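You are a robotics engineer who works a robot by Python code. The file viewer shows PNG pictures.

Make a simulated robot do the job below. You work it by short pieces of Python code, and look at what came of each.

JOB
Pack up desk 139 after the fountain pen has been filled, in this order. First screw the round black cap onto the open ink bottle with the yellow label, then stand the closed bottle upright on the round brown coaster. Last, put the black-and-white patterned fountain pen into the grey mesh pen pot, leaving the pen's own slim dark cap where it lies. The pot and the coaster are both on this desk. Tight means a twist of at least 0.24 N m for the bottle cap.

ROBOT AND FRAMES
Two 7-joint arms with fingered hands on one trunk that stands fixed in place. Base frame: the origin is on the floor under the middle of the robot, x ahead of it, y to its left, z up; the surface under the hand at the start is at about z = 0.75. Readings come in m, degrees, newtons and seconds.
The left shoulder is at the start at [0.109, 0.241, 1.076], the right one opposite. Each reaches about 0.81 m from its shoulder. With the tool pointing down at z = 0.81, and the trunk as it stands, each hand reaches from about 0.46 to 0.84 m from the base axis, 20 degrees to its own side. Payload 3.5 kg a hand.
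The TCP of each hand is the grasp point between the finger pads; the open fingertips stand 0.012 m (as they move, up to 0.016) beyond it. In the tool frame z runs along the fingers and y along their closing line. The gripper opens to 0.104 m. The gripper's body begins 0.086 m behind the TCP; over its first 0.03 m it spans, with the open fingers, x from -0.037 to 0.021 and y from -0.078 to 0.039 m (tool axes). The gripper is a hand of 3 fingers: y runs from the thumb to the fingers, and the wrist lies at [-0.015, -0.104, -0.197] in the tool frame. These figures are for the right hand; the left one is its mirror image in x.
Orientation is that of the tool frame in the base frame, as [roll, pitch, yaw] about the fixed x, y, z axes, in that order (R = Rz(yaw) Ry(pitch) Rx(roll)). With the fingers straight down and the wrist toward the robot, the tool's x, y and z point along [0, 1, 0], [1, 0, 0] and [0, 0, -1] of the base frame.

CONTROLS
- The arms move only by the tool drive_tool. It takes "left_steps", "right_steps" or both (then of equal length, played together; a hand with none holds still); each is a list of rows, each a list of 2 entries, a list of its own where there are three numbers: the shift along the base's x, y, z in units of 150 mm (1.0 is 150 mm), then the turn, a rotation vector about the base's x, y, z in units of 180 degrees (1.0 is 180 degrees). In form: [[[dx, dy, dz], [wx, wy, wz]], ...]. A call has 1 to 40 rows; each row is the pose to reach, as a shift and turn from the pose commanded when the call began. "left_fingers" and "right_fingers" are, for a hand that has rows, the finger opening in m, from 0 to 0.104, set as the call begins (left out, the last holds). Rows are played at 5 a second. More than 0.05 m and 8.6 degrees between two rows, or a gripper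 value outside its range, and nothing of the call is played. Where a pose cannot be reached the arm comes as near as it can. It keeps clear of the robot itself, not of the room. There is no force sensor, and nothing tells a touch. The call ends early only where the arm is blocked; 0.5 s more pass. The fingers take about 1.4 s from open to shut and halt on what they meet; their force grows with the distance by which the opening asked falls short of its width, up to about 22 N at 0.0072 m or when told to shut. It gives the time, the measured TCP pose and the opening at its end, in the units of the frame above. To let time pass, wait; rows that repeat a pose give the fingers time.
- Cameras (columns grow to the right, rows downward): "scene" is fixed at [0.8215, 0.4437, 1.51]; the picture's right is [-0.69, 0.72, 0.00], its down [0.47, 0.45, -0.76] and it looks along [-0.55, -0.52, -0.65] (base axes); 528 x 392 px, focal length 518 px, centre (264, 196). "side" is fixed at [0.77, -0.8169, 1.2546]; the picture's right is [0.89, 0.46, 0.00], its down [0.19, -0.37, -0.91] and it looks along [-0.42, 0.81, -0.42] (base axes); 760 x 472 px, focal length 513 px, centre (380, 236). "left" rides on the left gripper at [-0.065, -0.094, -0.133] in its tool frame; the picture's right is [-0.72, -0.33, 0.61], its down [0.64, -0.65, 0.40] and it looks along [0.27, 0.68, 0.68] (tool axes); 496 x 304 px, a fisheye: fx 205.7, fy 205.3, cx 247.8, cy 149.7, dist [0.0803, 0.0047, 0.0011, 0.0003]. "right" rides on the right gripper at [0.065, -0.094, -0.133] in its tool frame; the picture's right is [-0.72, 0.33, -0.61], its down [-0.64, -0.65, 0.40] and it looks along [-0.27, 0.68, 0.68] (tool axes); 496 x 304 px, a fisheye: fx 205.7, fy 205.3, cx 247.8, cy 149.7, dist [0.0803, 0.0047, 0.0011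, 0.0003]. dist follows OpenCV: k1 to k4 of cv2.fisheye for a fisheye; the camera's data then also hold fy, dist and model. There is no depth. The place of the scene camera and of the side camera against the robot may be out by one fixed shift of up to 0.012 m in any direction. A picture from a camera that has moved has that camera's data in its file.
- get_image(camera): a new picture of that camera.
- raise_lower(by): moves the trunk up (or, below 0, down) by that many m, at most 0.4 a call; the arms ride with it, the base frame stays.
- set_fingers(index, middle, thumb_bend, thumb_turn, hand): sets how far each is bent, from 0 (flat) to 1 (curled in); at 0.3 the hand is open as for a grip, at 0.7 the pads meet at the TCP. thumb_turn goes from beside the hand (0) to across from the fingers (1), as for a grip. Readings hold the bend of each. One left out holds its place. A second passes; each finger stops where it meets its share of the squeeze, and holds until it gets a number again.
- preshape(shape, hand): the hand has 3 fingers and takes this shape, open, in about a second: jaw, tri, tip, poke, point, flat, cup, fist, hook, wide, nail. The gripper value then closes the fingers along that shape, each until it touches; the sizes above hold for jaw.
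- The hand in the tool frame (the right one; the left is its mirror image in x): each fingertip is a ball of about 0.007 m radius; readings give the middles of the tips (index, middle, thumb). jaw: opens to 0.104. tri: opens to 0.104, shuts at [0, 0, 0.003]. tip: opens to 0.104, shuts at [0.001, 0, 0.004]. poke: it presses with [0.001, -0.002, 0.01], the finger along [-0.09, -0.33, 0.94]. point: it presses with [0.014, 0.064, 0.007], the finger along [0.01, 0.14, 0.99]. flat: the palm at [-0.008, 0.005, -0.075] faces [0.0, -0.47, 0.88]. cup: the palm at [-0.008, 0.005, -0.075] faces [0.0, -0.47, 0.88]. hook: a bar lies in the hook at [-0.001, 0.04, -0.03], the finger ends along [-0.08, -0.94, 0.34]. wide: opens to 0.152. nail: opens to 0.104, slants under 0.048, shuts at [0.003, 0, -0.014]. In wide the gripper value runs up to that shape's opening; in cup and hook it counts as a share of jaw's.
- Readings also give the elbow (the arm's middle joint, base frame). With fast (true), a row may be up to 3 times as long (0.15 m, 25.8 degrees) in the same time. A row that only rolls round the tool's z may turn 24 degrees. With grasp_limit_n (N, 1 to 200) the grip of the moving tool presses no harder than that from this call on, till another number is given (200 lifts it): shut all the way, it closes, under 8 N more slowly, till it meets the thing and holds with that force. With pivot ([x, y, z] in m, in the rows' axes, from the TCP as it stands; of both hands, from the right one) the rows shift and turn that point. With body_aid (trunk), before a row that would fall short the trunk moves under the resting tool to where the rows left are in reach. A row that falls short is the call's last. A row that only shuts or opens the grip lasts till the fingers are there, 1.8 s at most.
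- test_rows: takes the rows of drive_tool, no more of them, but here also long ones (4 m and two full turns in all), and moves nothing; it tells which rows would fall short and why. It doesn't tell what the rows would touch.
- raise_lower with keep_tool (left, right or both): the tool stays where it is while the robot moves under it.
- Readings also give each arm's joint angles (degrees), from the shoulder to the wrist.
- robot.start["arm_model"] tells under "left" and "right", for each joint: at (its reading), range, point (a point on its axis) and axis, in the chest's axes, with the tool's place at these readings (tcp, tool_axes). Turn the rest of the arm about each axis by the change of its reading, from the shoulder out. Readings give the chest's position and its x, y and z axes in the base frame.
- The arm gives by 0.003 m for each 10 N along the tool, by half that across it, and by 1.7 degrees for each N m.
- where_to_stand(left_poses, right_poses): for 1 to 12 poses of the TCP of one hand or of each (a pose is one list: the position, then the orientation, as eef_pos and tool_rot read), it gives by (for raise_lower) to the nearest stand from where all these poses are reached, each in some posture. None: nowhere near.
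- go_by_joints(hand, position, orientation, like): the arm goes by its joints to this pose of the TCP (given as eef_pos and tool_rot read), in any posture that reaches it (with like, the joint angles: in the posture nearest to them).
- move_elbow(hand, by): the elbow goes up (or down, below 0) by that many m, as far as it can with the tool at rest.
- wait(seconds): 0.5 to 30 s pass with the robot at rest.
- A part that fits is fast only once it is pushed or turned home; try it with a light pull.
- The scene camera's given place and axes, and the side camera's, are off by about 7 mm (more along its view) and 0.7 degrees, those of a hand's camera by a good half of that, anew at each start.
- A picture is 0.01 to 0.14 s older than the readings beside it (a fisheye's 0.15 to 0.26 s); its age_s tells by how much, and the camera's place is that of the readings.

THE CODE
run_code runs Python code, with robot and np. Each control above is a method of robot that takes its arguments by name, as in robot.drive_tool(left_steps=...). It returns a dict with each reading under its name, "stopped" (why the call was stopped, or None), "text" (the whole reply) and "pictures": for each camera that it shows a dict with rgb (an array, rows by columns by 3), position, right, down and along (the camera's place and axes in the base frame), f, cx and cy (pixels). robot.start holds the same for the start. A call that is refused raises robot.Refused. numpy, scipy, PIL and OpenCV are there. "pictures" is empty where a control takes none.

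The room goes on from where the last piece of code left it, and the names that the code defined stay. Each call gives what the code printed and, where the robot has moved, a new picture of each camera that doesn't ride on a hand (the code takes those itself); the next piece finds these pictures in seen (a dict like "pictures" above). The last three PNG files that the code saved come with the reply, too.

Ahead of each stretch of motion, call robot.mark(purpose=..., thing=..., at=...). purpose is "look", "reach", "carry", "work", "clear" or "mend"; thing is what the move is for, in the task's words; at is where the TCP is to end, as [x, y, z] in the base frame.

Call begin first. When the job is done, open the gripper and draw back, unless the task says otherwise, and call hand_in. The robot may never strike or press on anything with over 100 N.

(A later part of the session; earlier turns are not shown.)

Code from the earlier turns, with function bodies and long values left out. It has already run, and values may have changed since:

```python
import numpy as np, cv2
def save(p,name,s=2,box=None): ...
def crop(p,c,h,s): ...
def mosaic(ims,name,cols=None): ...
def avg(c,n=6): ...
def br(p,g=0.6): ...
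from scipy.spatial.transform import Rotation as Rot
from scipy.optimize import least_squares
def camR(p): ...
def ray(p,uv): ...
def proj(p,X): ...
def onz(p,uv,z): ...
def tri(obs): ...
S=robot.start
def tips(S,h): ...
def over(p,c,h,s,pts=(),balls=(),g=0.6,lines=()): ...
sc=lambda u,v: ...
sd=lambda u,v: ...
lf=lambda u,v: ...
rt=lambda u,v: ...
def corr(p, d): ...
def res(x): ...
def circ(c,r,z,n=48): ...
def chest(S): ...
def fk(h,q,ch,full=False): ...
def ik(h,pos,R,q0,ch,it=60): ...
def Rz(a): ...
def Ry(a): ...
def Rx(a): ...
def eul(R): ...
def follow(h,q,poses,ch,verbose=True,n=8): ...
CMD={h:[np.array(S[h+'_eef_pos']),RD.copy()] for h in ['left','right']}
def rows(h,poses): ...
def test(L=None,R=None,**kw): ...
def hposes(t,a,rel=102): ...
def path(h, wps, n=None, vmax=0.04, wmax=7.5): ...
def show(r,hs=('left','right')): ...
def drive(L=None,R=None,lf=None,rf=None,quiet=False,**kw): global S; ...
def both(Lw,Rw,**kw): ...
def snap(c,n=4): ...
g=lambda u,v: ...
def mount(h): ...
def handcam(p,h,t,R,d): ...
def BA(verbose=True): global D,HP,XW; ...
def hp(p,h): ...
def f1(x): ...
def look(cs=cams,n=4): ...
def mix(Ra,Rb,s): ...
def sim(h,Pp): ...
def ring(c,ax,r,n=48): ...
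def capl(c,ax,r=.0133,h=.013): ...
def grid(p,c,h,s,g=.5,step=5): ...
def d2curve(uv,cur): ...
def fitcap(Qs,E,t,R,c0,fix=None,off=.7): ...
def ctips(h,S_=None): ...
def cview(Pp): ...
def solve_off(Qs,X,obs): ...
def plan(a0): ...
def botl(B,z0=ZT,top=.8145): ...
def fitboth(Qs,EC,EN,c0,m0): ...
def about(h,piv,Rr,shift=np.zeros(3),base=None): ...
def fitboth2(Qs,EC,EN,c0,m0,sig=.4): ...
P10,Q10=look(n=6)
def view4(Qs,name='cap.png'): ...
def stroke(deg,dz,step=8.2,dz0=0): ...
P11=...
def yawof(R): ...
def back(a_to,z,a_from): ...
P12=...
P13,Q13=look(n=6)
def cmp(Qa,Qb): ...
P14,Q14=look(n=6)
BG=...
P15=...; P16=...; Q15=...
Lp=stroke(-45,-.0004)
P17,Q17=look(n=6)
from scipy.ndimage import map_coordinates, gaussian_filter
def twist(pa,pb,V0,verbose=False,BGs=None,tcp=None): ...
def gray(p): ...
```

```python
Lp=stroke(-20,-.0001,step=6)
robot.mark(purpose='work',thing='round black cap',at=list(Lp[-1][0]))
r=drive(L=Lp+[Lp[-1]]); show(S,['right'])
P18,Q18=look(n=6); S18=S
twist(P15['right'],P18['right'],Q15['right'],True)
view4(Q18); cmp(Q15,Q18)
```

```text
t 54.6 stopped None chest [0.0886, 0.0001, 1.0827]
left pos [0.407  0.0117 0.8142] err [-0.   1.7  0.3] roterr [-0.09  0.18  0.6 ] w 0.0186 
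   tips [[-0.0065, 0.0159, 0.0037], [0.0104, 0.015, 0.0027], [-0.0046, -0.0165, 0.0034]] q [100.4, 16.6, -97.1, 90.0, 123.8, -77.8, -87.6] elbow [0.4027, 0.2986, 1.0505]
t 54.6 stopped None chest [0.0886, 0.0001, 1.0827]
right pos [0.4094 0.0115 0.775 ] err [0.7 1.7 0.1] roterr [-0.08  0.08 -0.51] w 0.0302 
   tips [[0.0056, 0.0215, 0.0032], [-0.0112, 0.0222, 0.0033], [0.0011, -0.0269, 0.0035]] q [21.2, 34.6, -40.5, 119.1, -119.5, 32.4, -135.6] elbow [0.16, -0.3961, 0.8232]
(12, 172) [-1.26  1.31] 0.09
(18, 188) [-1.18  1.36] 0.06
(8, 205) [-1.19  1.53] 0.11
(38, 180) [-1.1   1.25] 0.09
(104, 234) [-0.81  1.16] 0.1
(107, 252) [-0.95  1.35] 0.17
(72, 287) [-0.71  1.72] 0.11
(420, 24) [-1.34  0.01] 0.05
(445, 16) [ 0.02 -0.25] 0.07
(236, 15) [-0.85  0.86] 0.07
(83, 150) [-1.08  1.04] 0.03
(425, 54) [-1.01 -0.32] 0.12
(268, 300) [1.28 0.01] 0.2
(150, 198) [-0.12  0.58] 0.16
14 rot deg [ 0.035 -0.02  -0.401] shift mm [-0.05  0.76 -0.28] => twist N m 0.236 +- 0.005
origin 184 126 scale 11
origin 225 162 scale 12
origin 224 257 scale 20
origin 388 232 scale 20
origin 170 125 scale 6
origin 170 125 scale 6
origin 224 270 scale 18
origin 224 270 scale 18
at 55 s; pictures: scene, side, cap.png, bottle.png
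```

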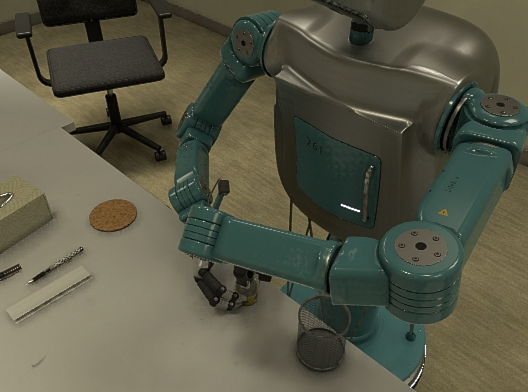

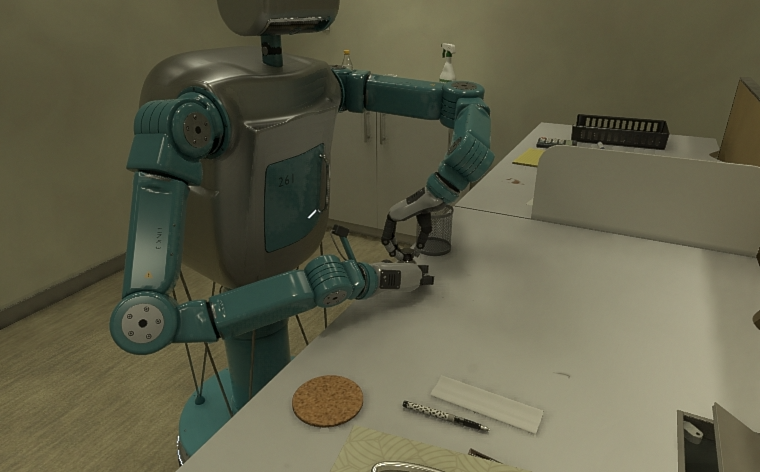

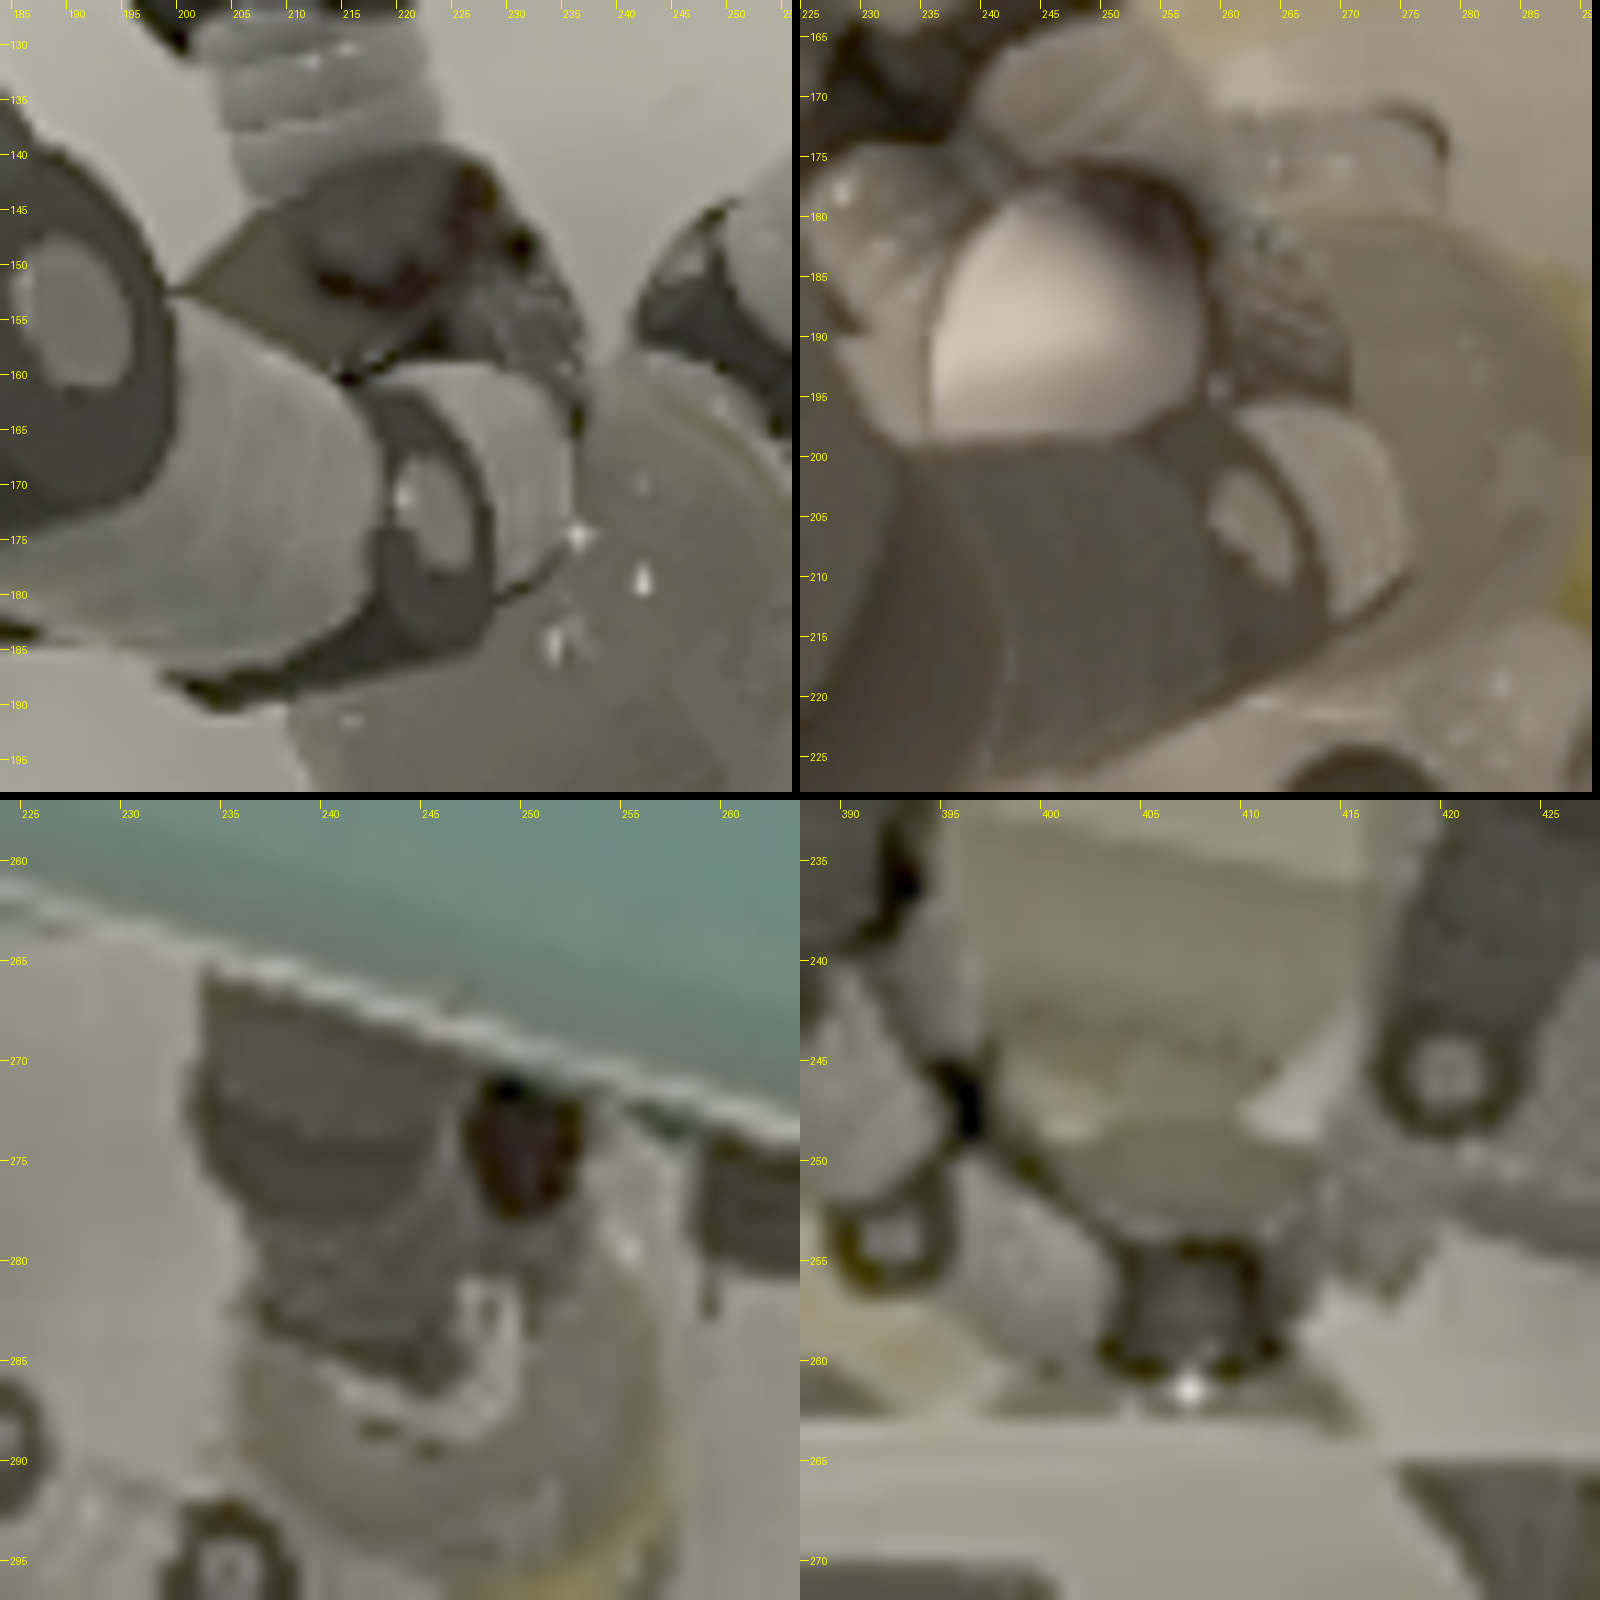

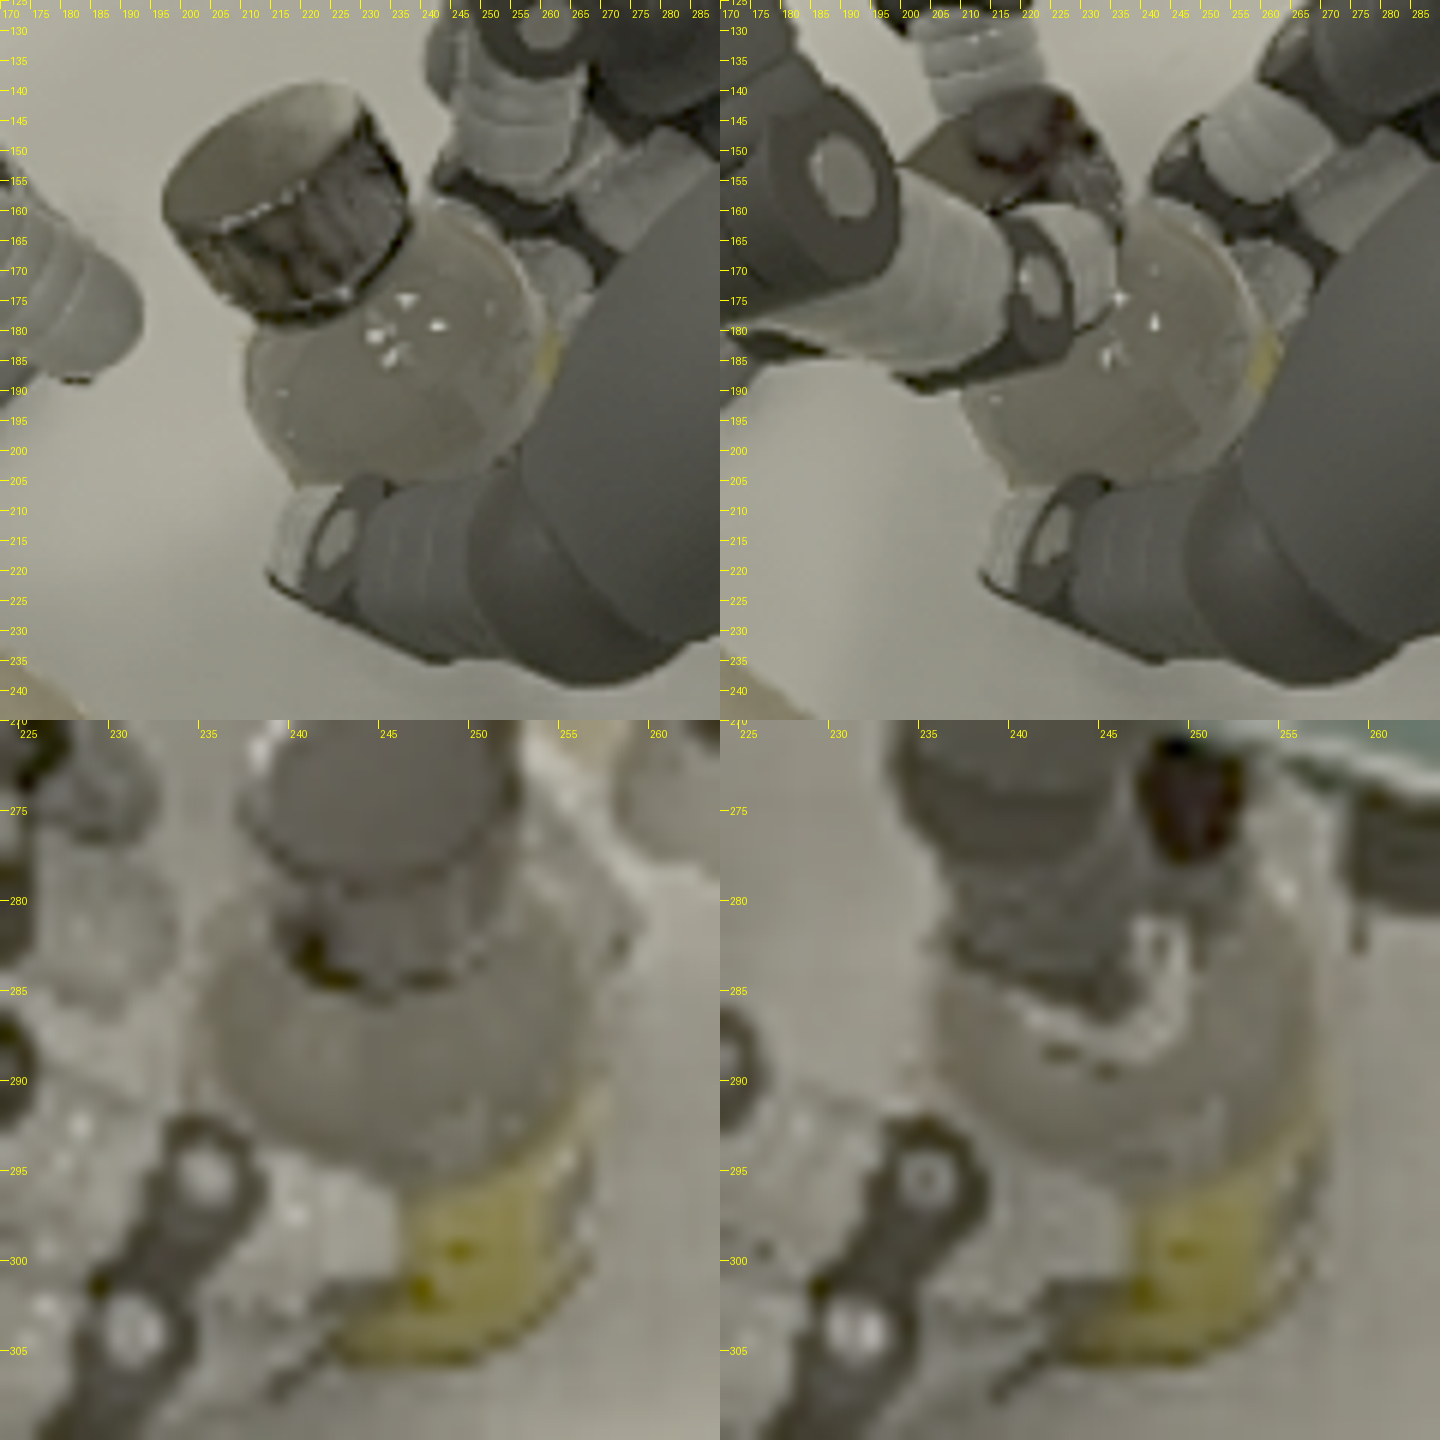

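```python
Lp=stroke(-18,-.0001,step=6)
robot.mark(purpose='work',thing='round black cap',at=list(Lp[-1][0]))
r=drive(L=Lp+[Lp[-1]]); show(S,['right'])
P19,Q19=look(n=6); S19=S
twist(P15['right'],P19['right'],Q15['right'],False)
view4(Q19); cmp(Q15,Q19)
```

```text
t 55.8 stopped None chest [0.0903, 0.0011, 1.0809]
left pos [0.4076 0.0122 0.815 ] err [0.2 2.  1.2] roterr [-0.31  0.06  0.4 ] w 0.0185 
   tips [[-0.006, 0.0144, 0.0038], [0.0118, 0.0151, 0.003], [-0.0052, -0.0155, 0.0021]] q [100.8, 10.5, -97.3, 84.1, 123.9, -88.3, -101.9] elbow [0.4101, 0.2661, 1.0513]
t 55.8 stopped None chest [0.0903, 0.0011, 1.0809]
right pos [0.4109 0.0104 0.7755] err [2.2 0.6 0.6] roterr [-0.14 -0.1  -0.68] w 0.0302 
   tips [[0.0056, 0.0215, 0.0032], [-0.0112, 0.0222, 0.0033], [0.003, -0.0272, 0.0036]] q [21.0, 34.6, -40.3, 119.4, -119.9, 32.5, -135.3] elbow [0.1599, -0.3969, 0.8202]
11 rot deg [ 0.046 -0.094 -0.535] shift mm [ 0.51  0.34 -0.47] => twist N m 0.315 +- 0.013
origin 184 126 scale 11
origin 225 162 scale 12
origin 224 257 scale 20
origin 388 232 scale 20
origin 170 125 scale 6
origin 170 125 scale 6
origin 224 270 scale 18
origin 224 270 scale 18
at 56 s; pictures: scene, side, cap.png, bottle.png
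```

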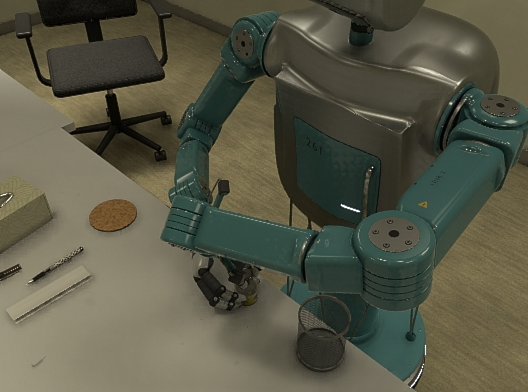

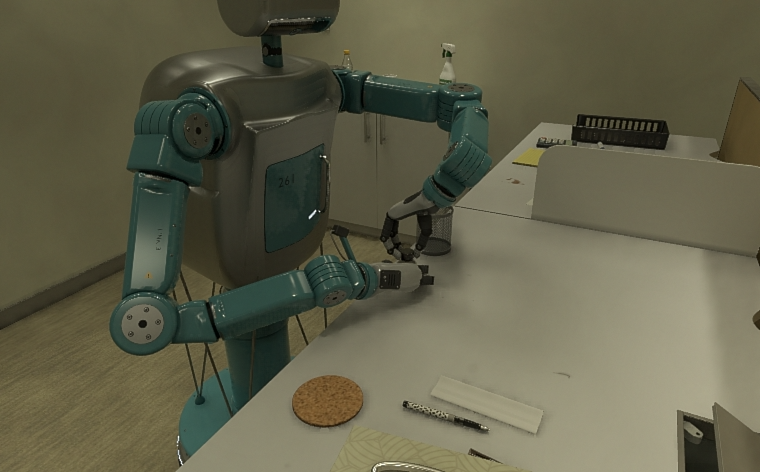

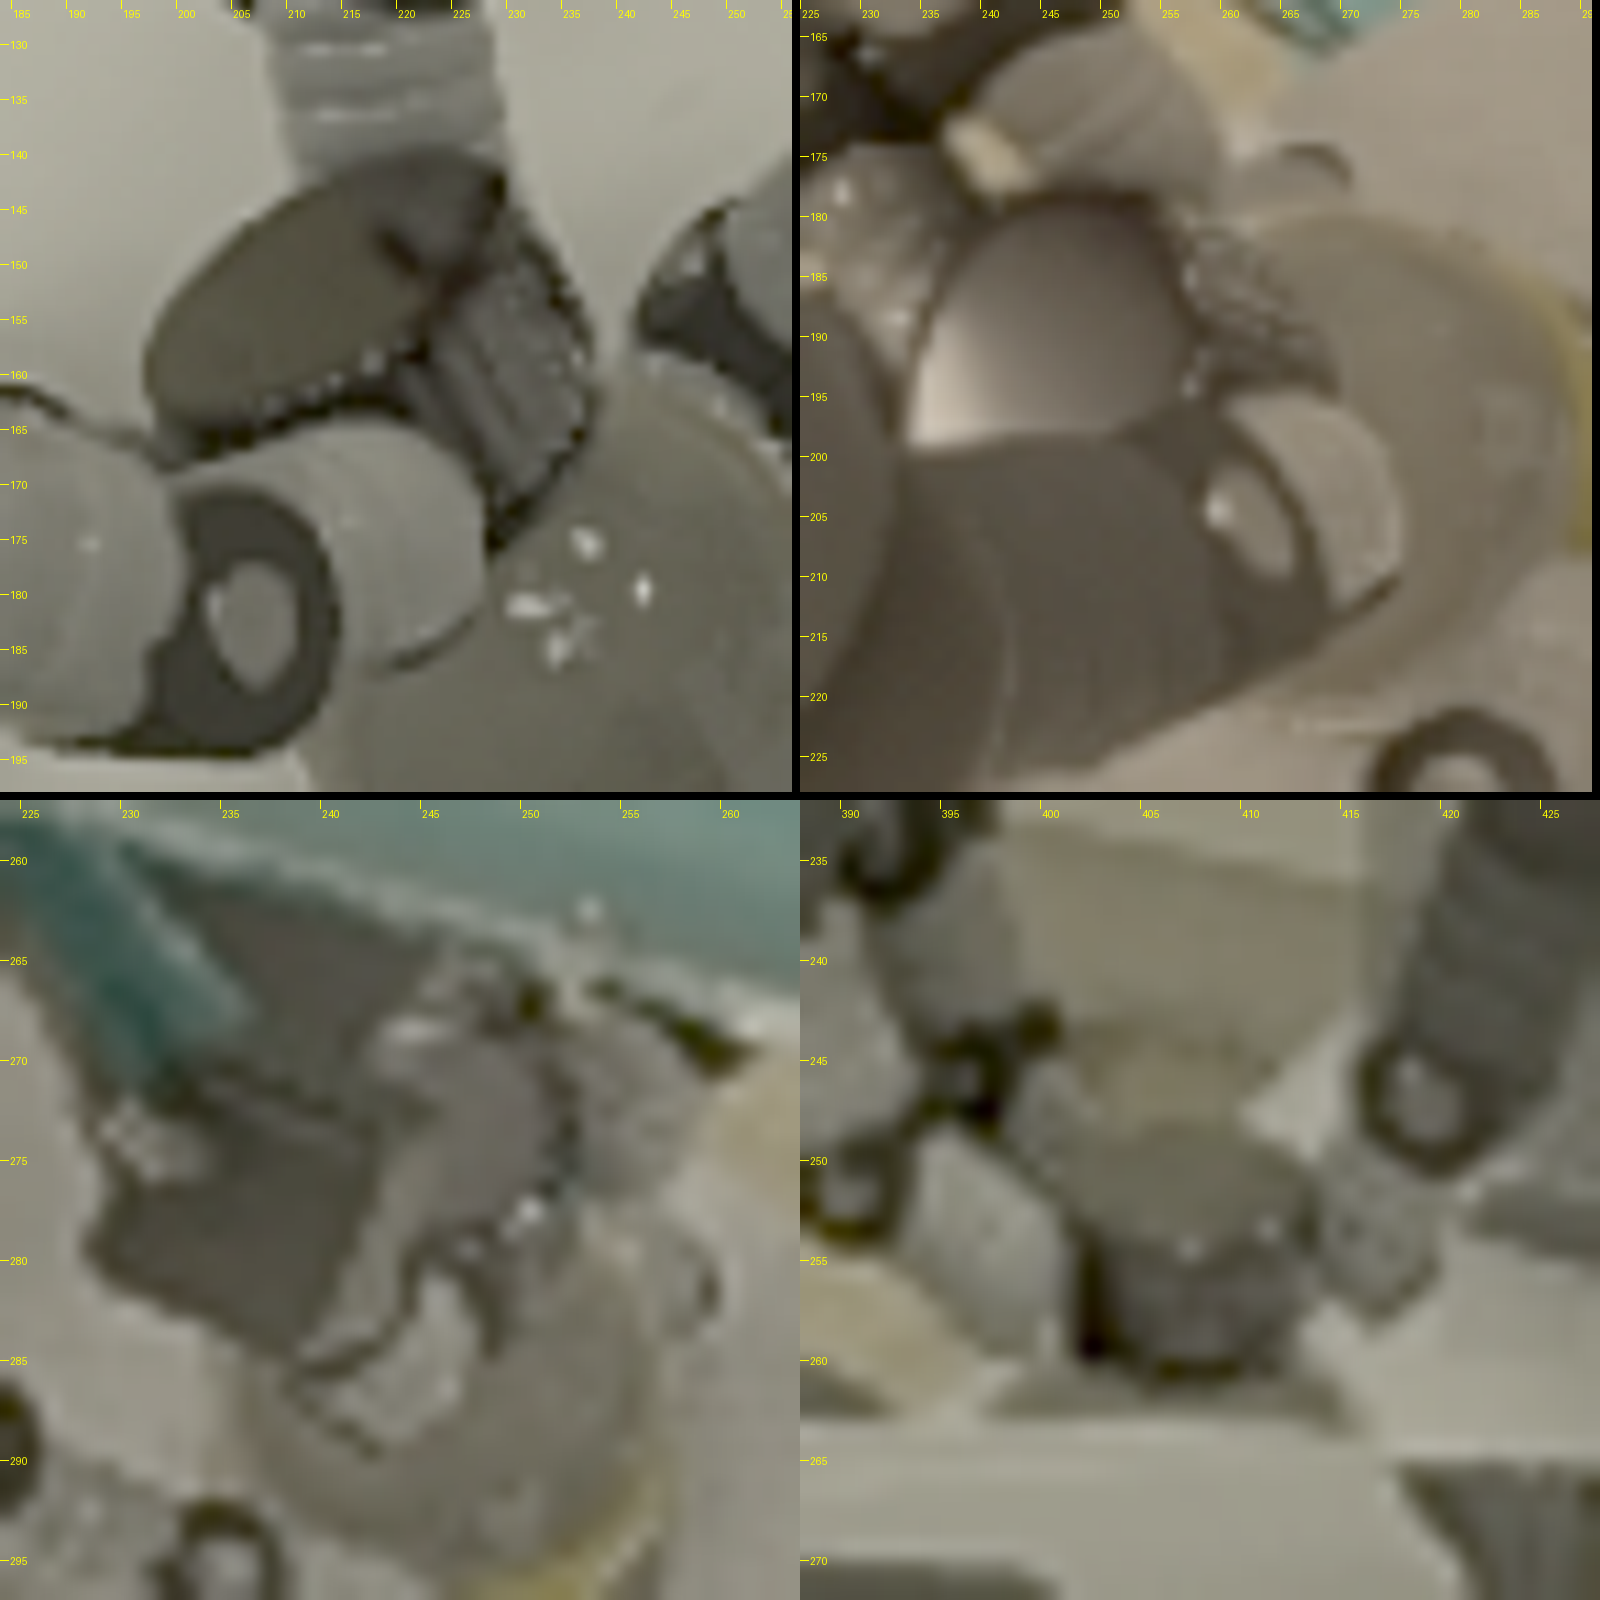

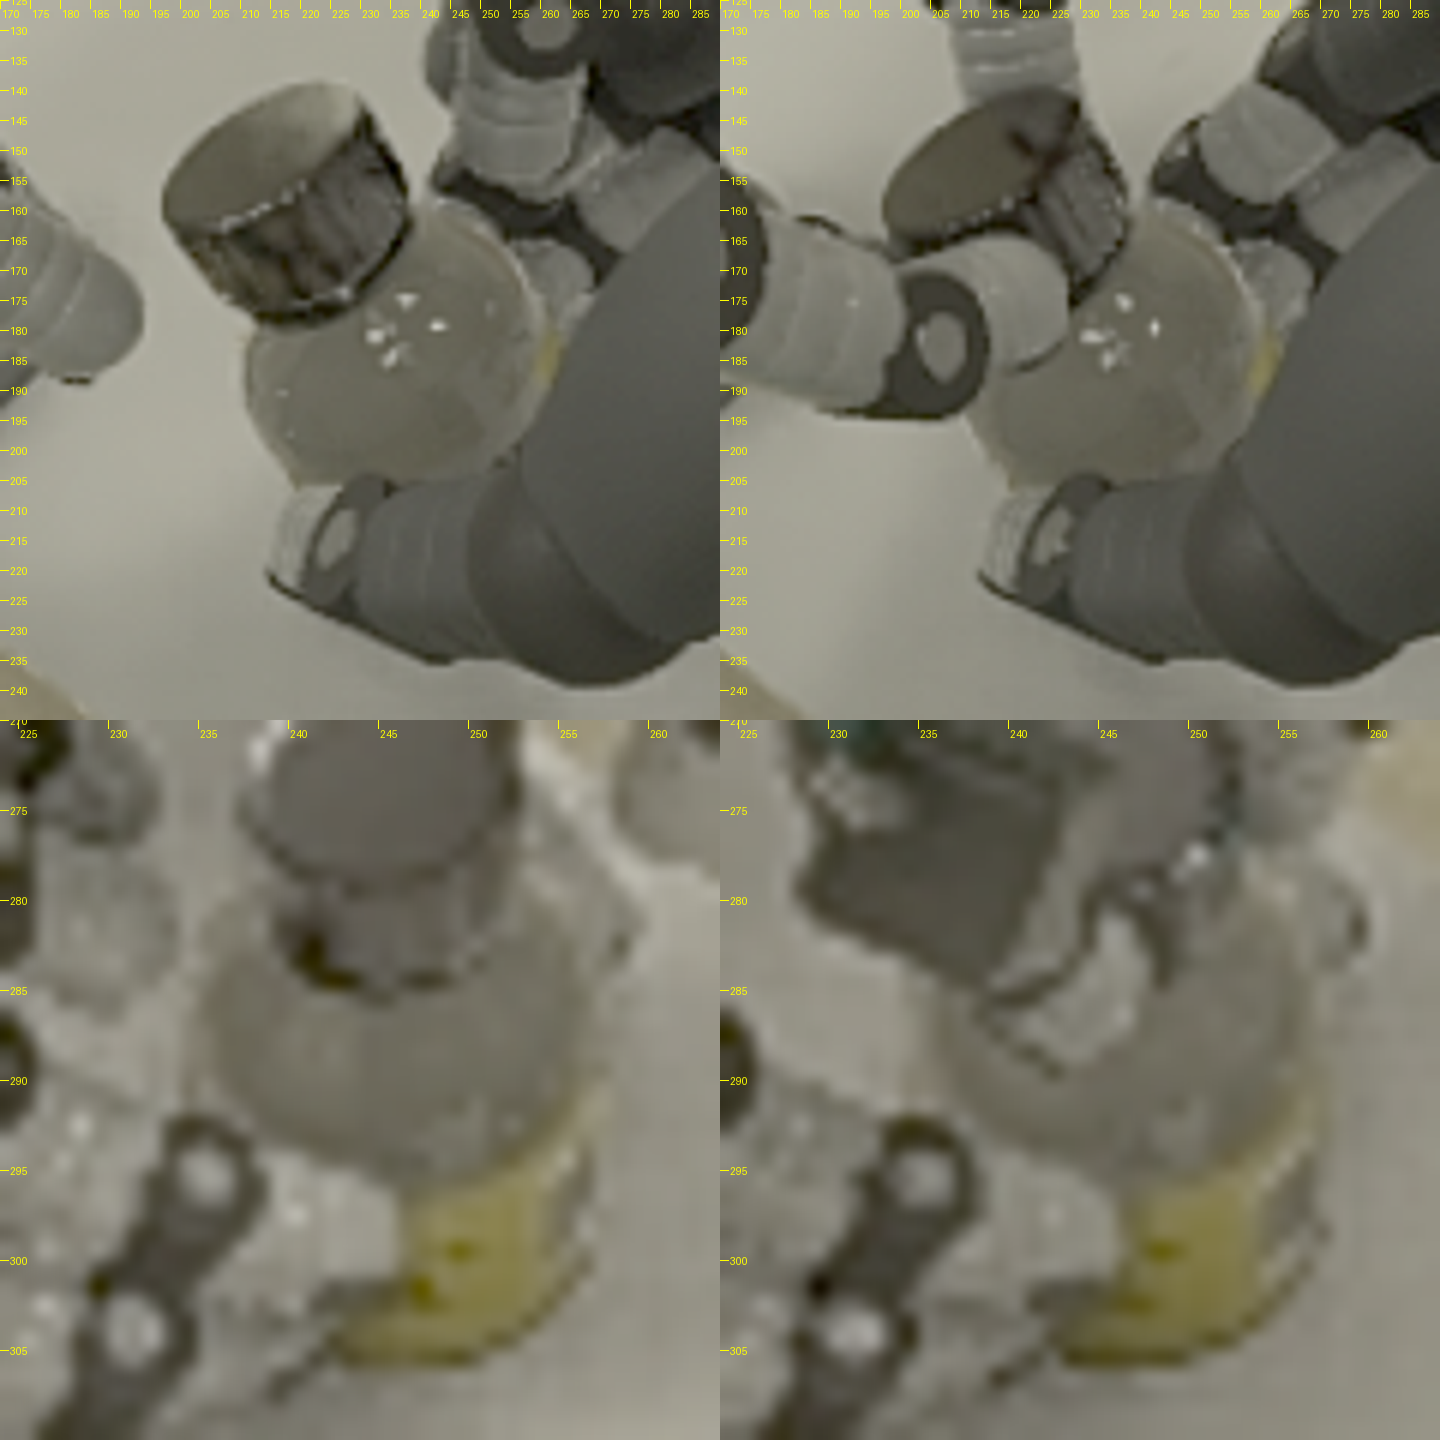

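```python
Lp=stroke(-12,0,step=6); t_=test(L=Lp)
robot.mark(purpose='work',thing='round black cap',at=list(Lp[-1][0]))
r=drive(L=Lp+[Lp[-1]]); show(S,['right'])
P20,Q20=look(n=6); S20=S
twist(P15['right'],P20['right'],Q15['right'],True)
view4(Q20); cmp(Q15,Q20)
save(br(P20['left']),'left.png',2)
```

```text
every row is in reach
left fingertips at the last pose, as now bent (base frame): [[0.393, 0.018, 0.809], [0.391, 0.0, 0.81], [0.424, 0.015, 0.811]]
t 56.9 stopped None chest [0.09, 0.0011, 1.081]
left pos [0.4069 0.0127 0.8146] err [-0.9  2.4  0.8] roterr [ 0.09 -0.11  0.4 ] w 0.0192 
   tips [[-0.007, 0.01, 0.002], [0.0114, 0.017, 0.0044], [-0.0019, -0.0135, 0.0014]] q [100.7, 6.6, -97.2, 81.0, 122.0, -95.1, -110.7] elbow [0.4101, 0.247, 1.0511]
t 56.9 stopped None chest [0.09, 0.0011, 1.081]
right pos [0.4101 0.0095 0.7768] err [ 1.4 -0.3  1.9] roterr [ 0.17 -0.11 -0.56] w 0.0295 
   tips [[0.0063, 0.0197, 0.0041], [-0.0112, 0.0222, 0.0033], [0.0005, -0.0265, 0.0035]] q [21.1, 34.9, -40.2, 119.5, -119.3, 32.3, -135.6] elbow [0.1604, -0.3981, 0.8212]
(12, 172) [-1.68  2.43] 0.1
(18, 188) [-1.55  2.44] 0.08
(8, 205) [-1.56  2.51] 0.13
(38, 180) [-1.51  2.35] 0.1
(104, 234) [-1.1   2.26] 0.09
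(420, 24) [-2.83  0.94] 0.07
(445, 16) [2.54 0.23] 0.08
(236, 15) [-1.74  2.1 ] 0.07
(83, 150) [-1.46  2.1 ] 0.03
9 rot deg [ 0.132 -0.104 -0.637] shift mm [ 0.47 -0.94  0.94] => twist N m 0.375 +- 0.012
origin 184 126 scale 11
origin 225 162 scale 12
origin 224 257 scale 20
origin 388 232 scale 20
origin 170 125 scale 6
origin 170 125 scale 6
origin 224 270 scale 18
origin 224 270 scale 18
at 57 s; pictures: scene, side, cap.png, bottle.png, left.png
```

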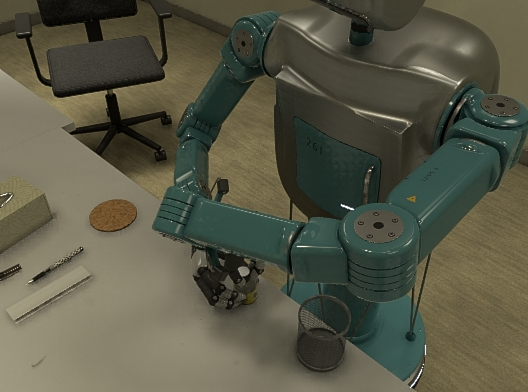

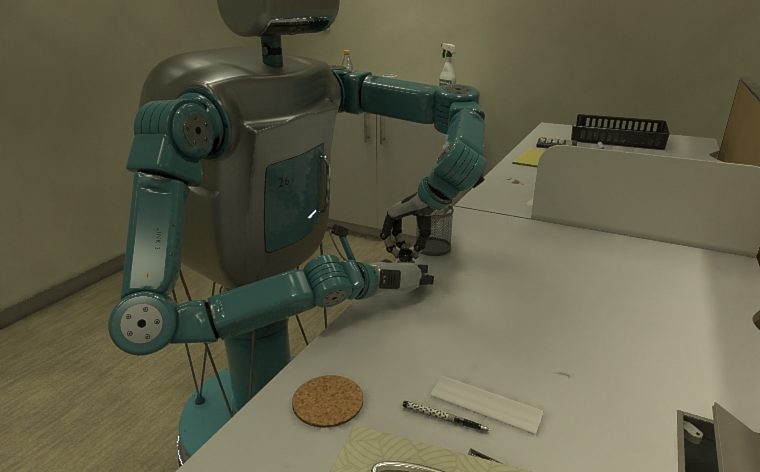

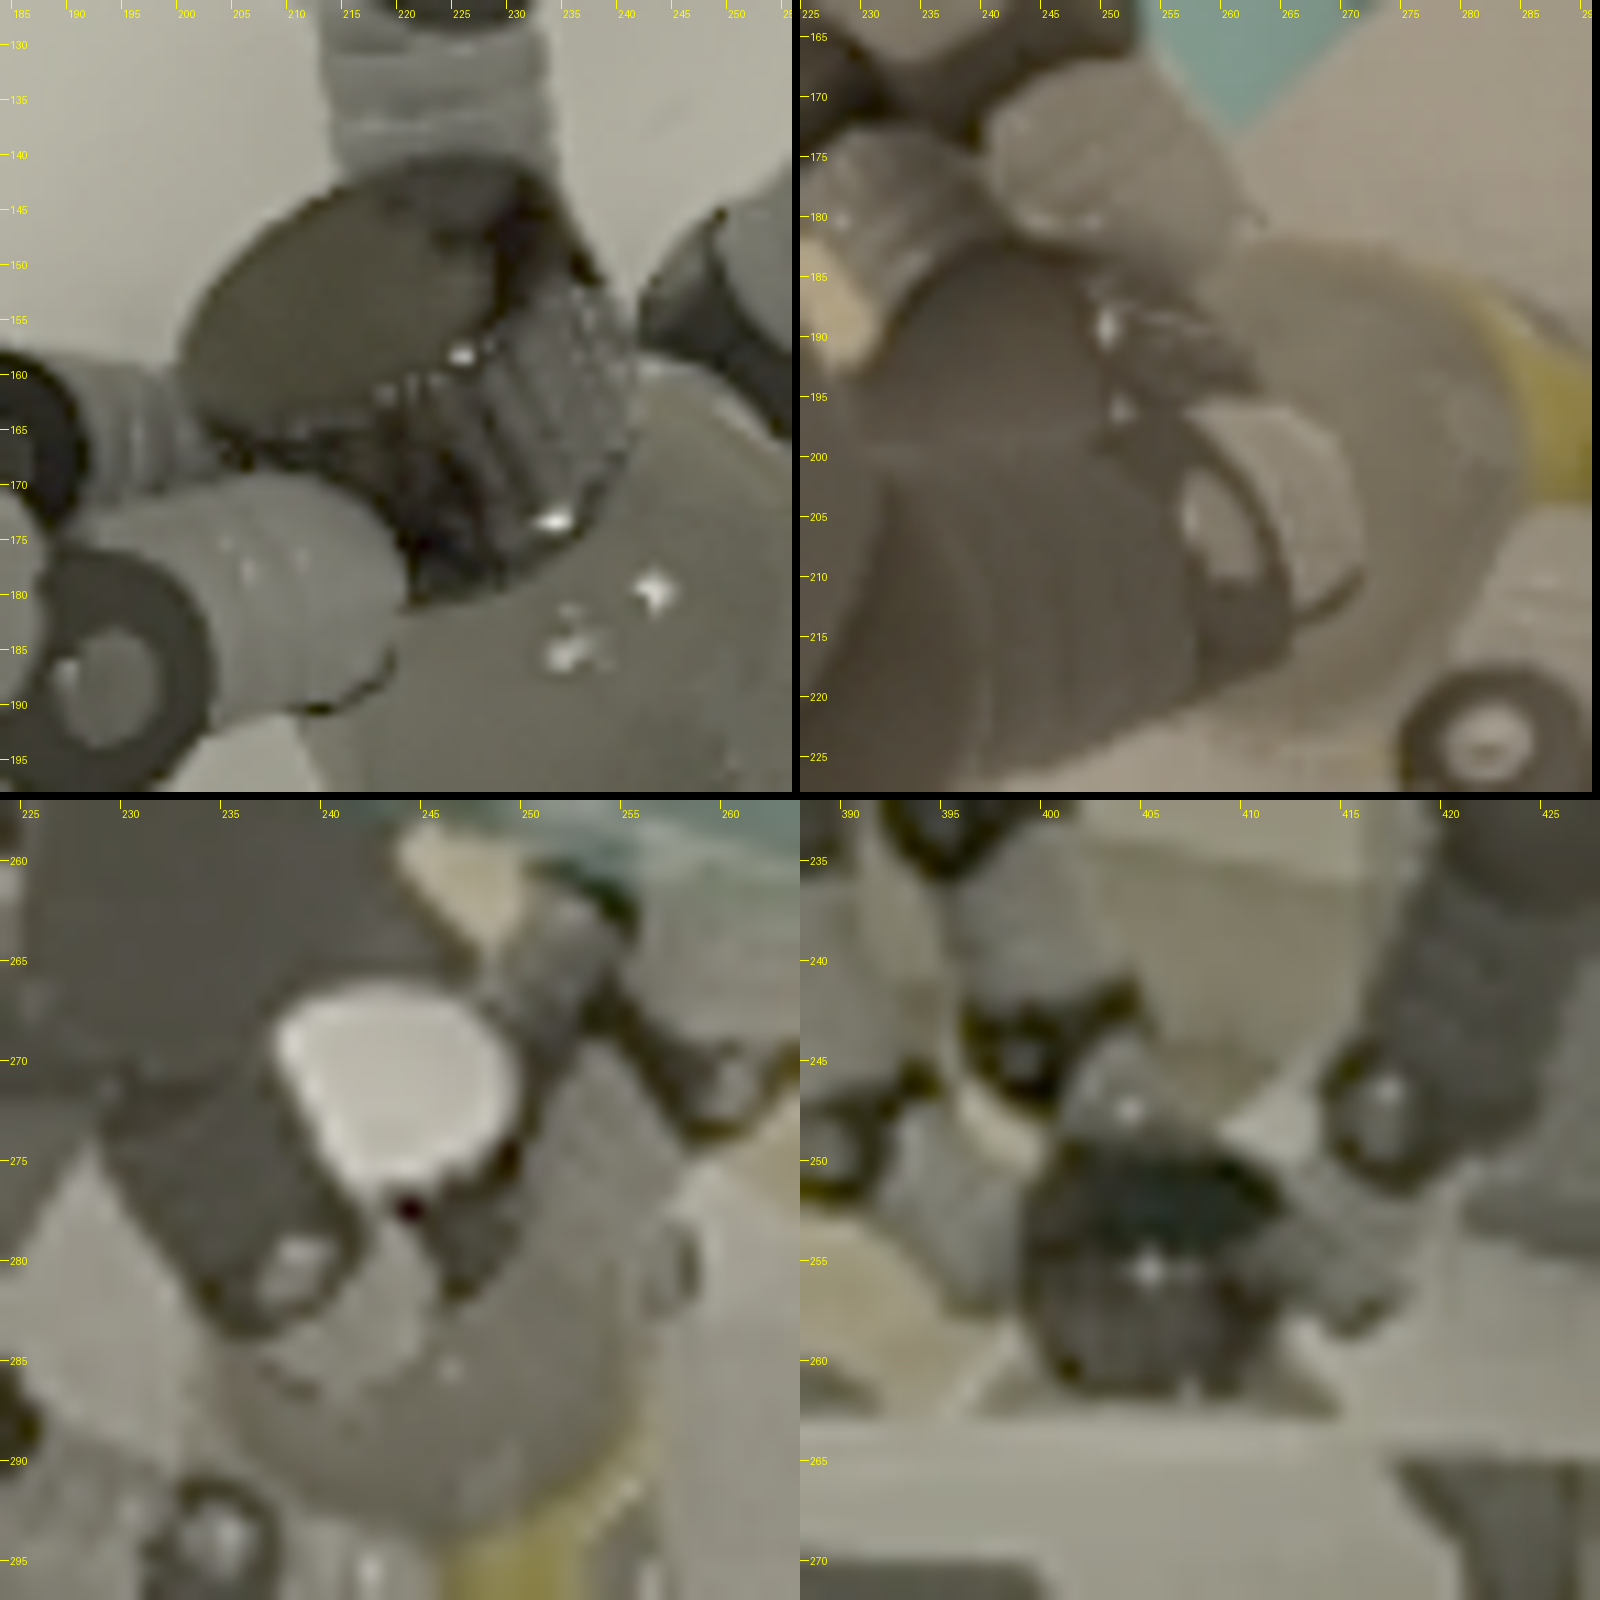

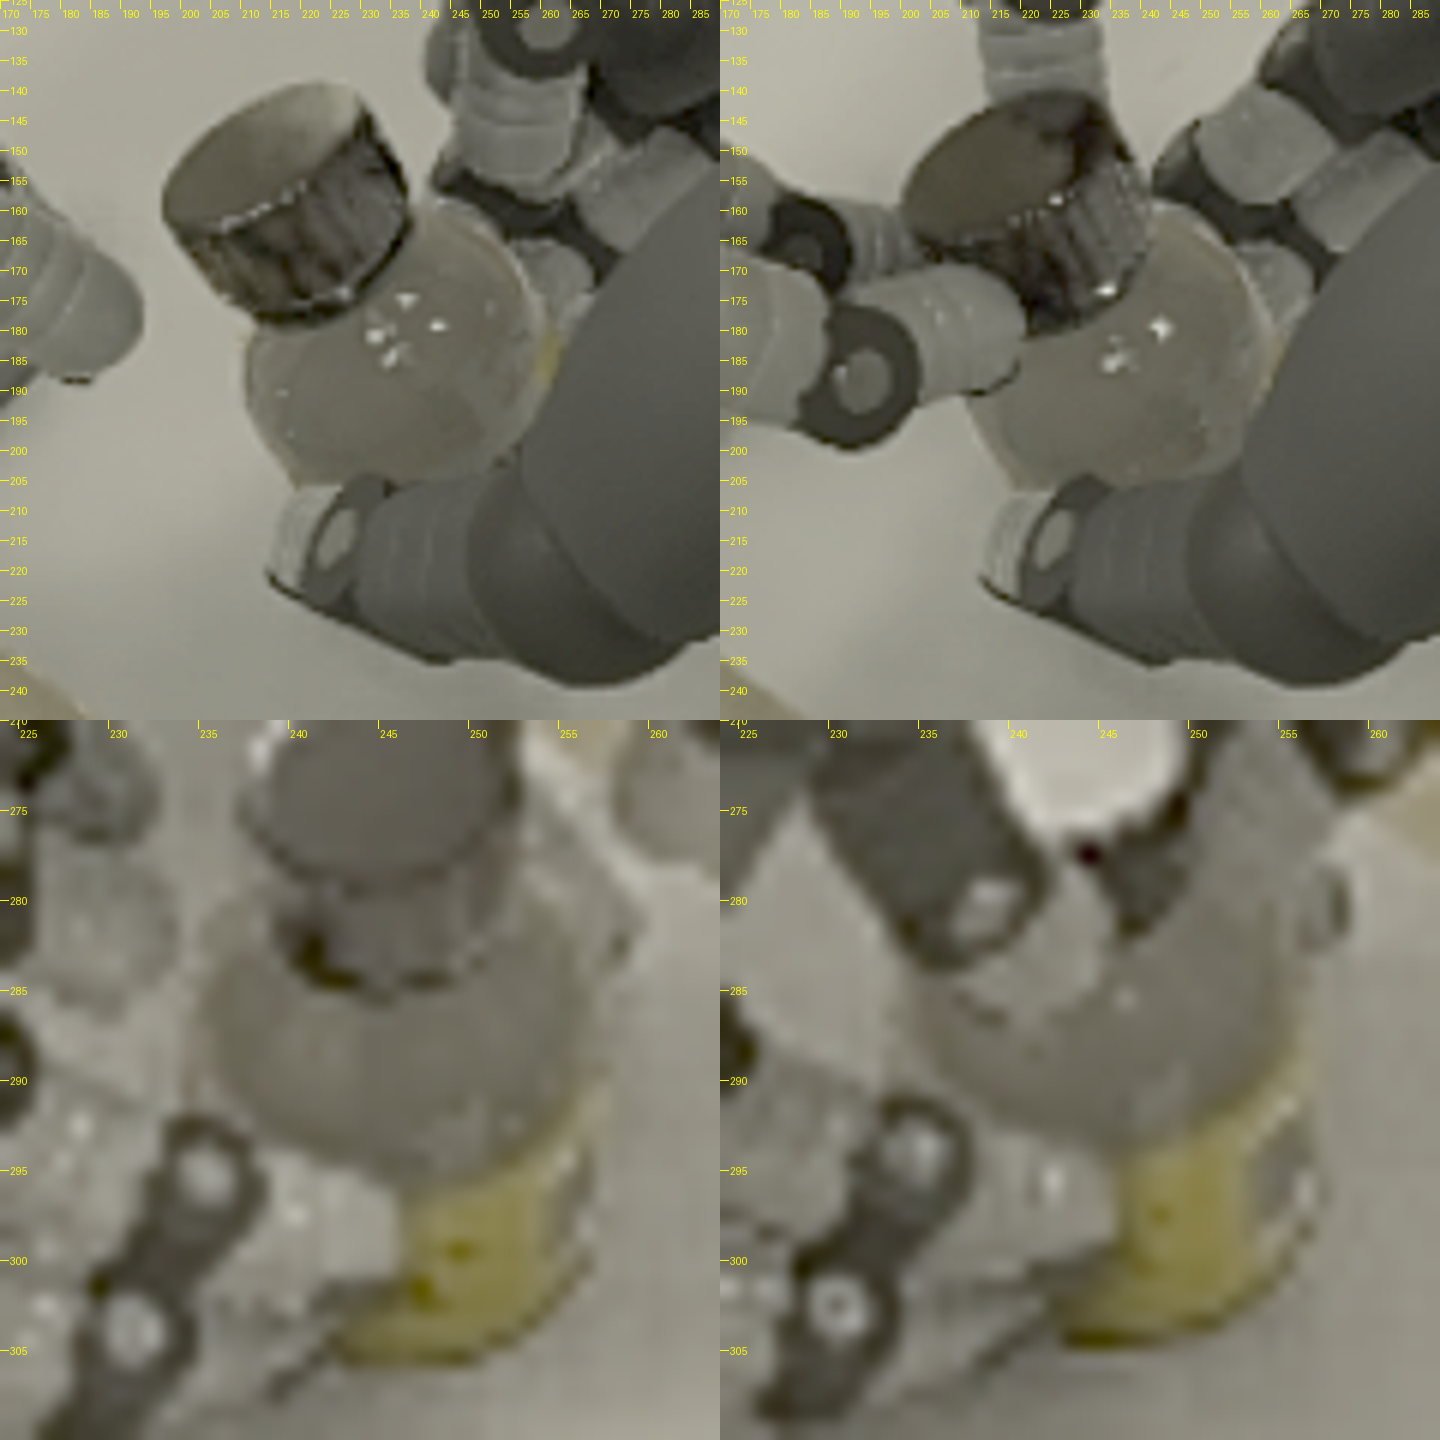

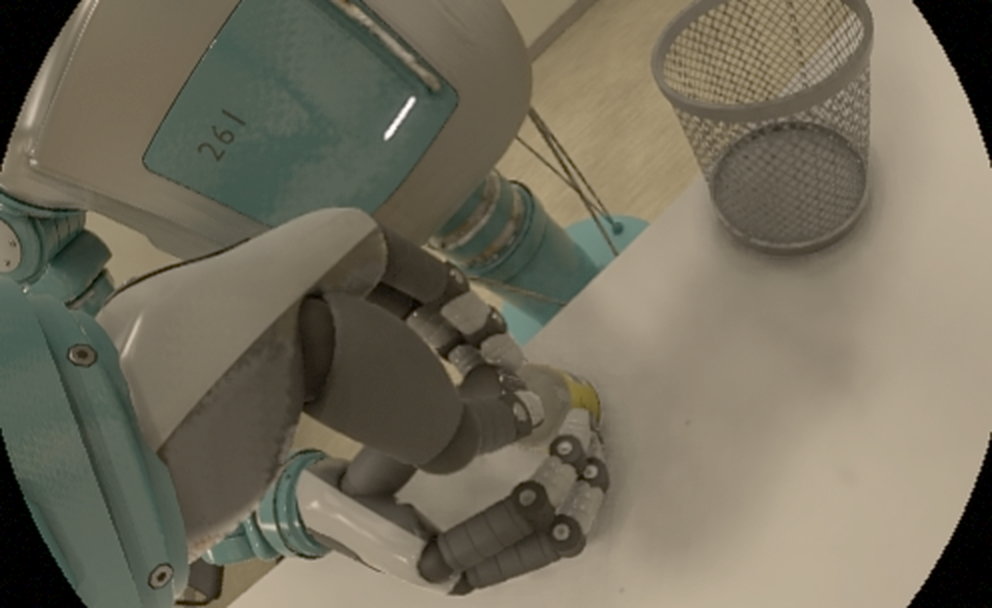

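```python
robot.mark(purpose='clear',thing='round black cap',at=list(CMD['left'][0]))
r=drive(L=[tuple(CMD['left'])]*2,lf=.052); show(S,['right'])
P21,Q21=look(n=6); S21=S
twist(P15['right'],P21['right'],Q15['right'])
BGL=[((72,79),.38),((107,75),.36),((116,60),.36),((228,49),.36),((198,60),.36),((328,33),.17),((434,15),.17),((357,92),.26),((400,125),.26),((432,92),.26),((343,210),.2),((308,113),.95),((265,30),.5),((352,88),.26),((268,168),.27),((270,30),1.5),((290,10),1.5)]
print('left:',end=' '); twist(P21['left'],P20['left'],Q21['left'],True,BGL,CMD['left'][0])
view4(Q21); cmp(Q15,Q21)
```

```text
t 58.5 stopped None chest [0.0901, 0.001, 1.0809]
left pos [0.4067 0.0101 0.8145] err [-1.1 -0.2  0.7] roterr [-0.01 -0.1   0.  ] w 0.0515 
   tips [[-0.0063, 0.0323, 0.004], [0.0105, 0.0327, 0.004], [0.0005, -0.0339, 0.0023]] q [100.6, 6.3, -97.3, 80.9, 122.0, -95.1, -110.9] elbow [0.4108, 0.2446, 1.0551]
t 58.5 stopped None chest [0.0901, 0.001, 1.0809]
right pos [0.41   0.0101 0.7751] err [1.3 0.3 0.2] roterr [-0.01  0.22 -0.14] w 0.0289 
   tips [[0.0063, 0.0197, 0.0041], [-0.0111, 0.0215, 0.0042], [0.0002, -0.0264, 0.0028]] q [21.6, 34.8, -40.6, 119.2, -118.8, 32.8, -135.8] elbow [0.1656, -0.396, 0.8215]
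13 rot deg [-0.044  0.123  0.012] shift mm [-0.42  0.07 -0.16] => twist N m -0.007 +- 0.004
left: (72, 79) [ 1.18 -1.44] 0.1
(107, 75) [ 1.07 -1.21] 0.17
(116, 60) [ 1.15 -1.06] 0.19
(228, 49) [ 0.89 -0.72] 0.1
(198, 60) [ 0.84 -0.65] 0.05
(328, 33) [0.44 2.54] 0.19
(434, 15) [1.09 3.6 ] 0.04
(357, 92) [0.07 2.18] 0.06
(432, 92) [0.14 3.13] 0.08
(308, 113) [ 0.78 -0.41] 0.15
(265, 30) [ 1.2  -0.97] 0.05
(352, 88) [0.14 2.29] 0.07
(270, 30) [ 1.19 -0.96] 0.05
(290, 10) [ 2.02 -1.19] 0.08
14 rot deg [ 0.152 -0.084  0.747] shift mm [0.77 1.61 0.74] => twist N m -0.439 +- 0.019
origin 184 126 scale 11
origin 225 162 scale 12
origin 224 257 scale 20
origin 388 232 scale 20
origin 170 125 scale 6
origin 170 125 scale 6
origin 224 270 scale 18
origin 224 270 scale 18
at 59 s; pictures: scene, side, cap.png, bottle.png
```

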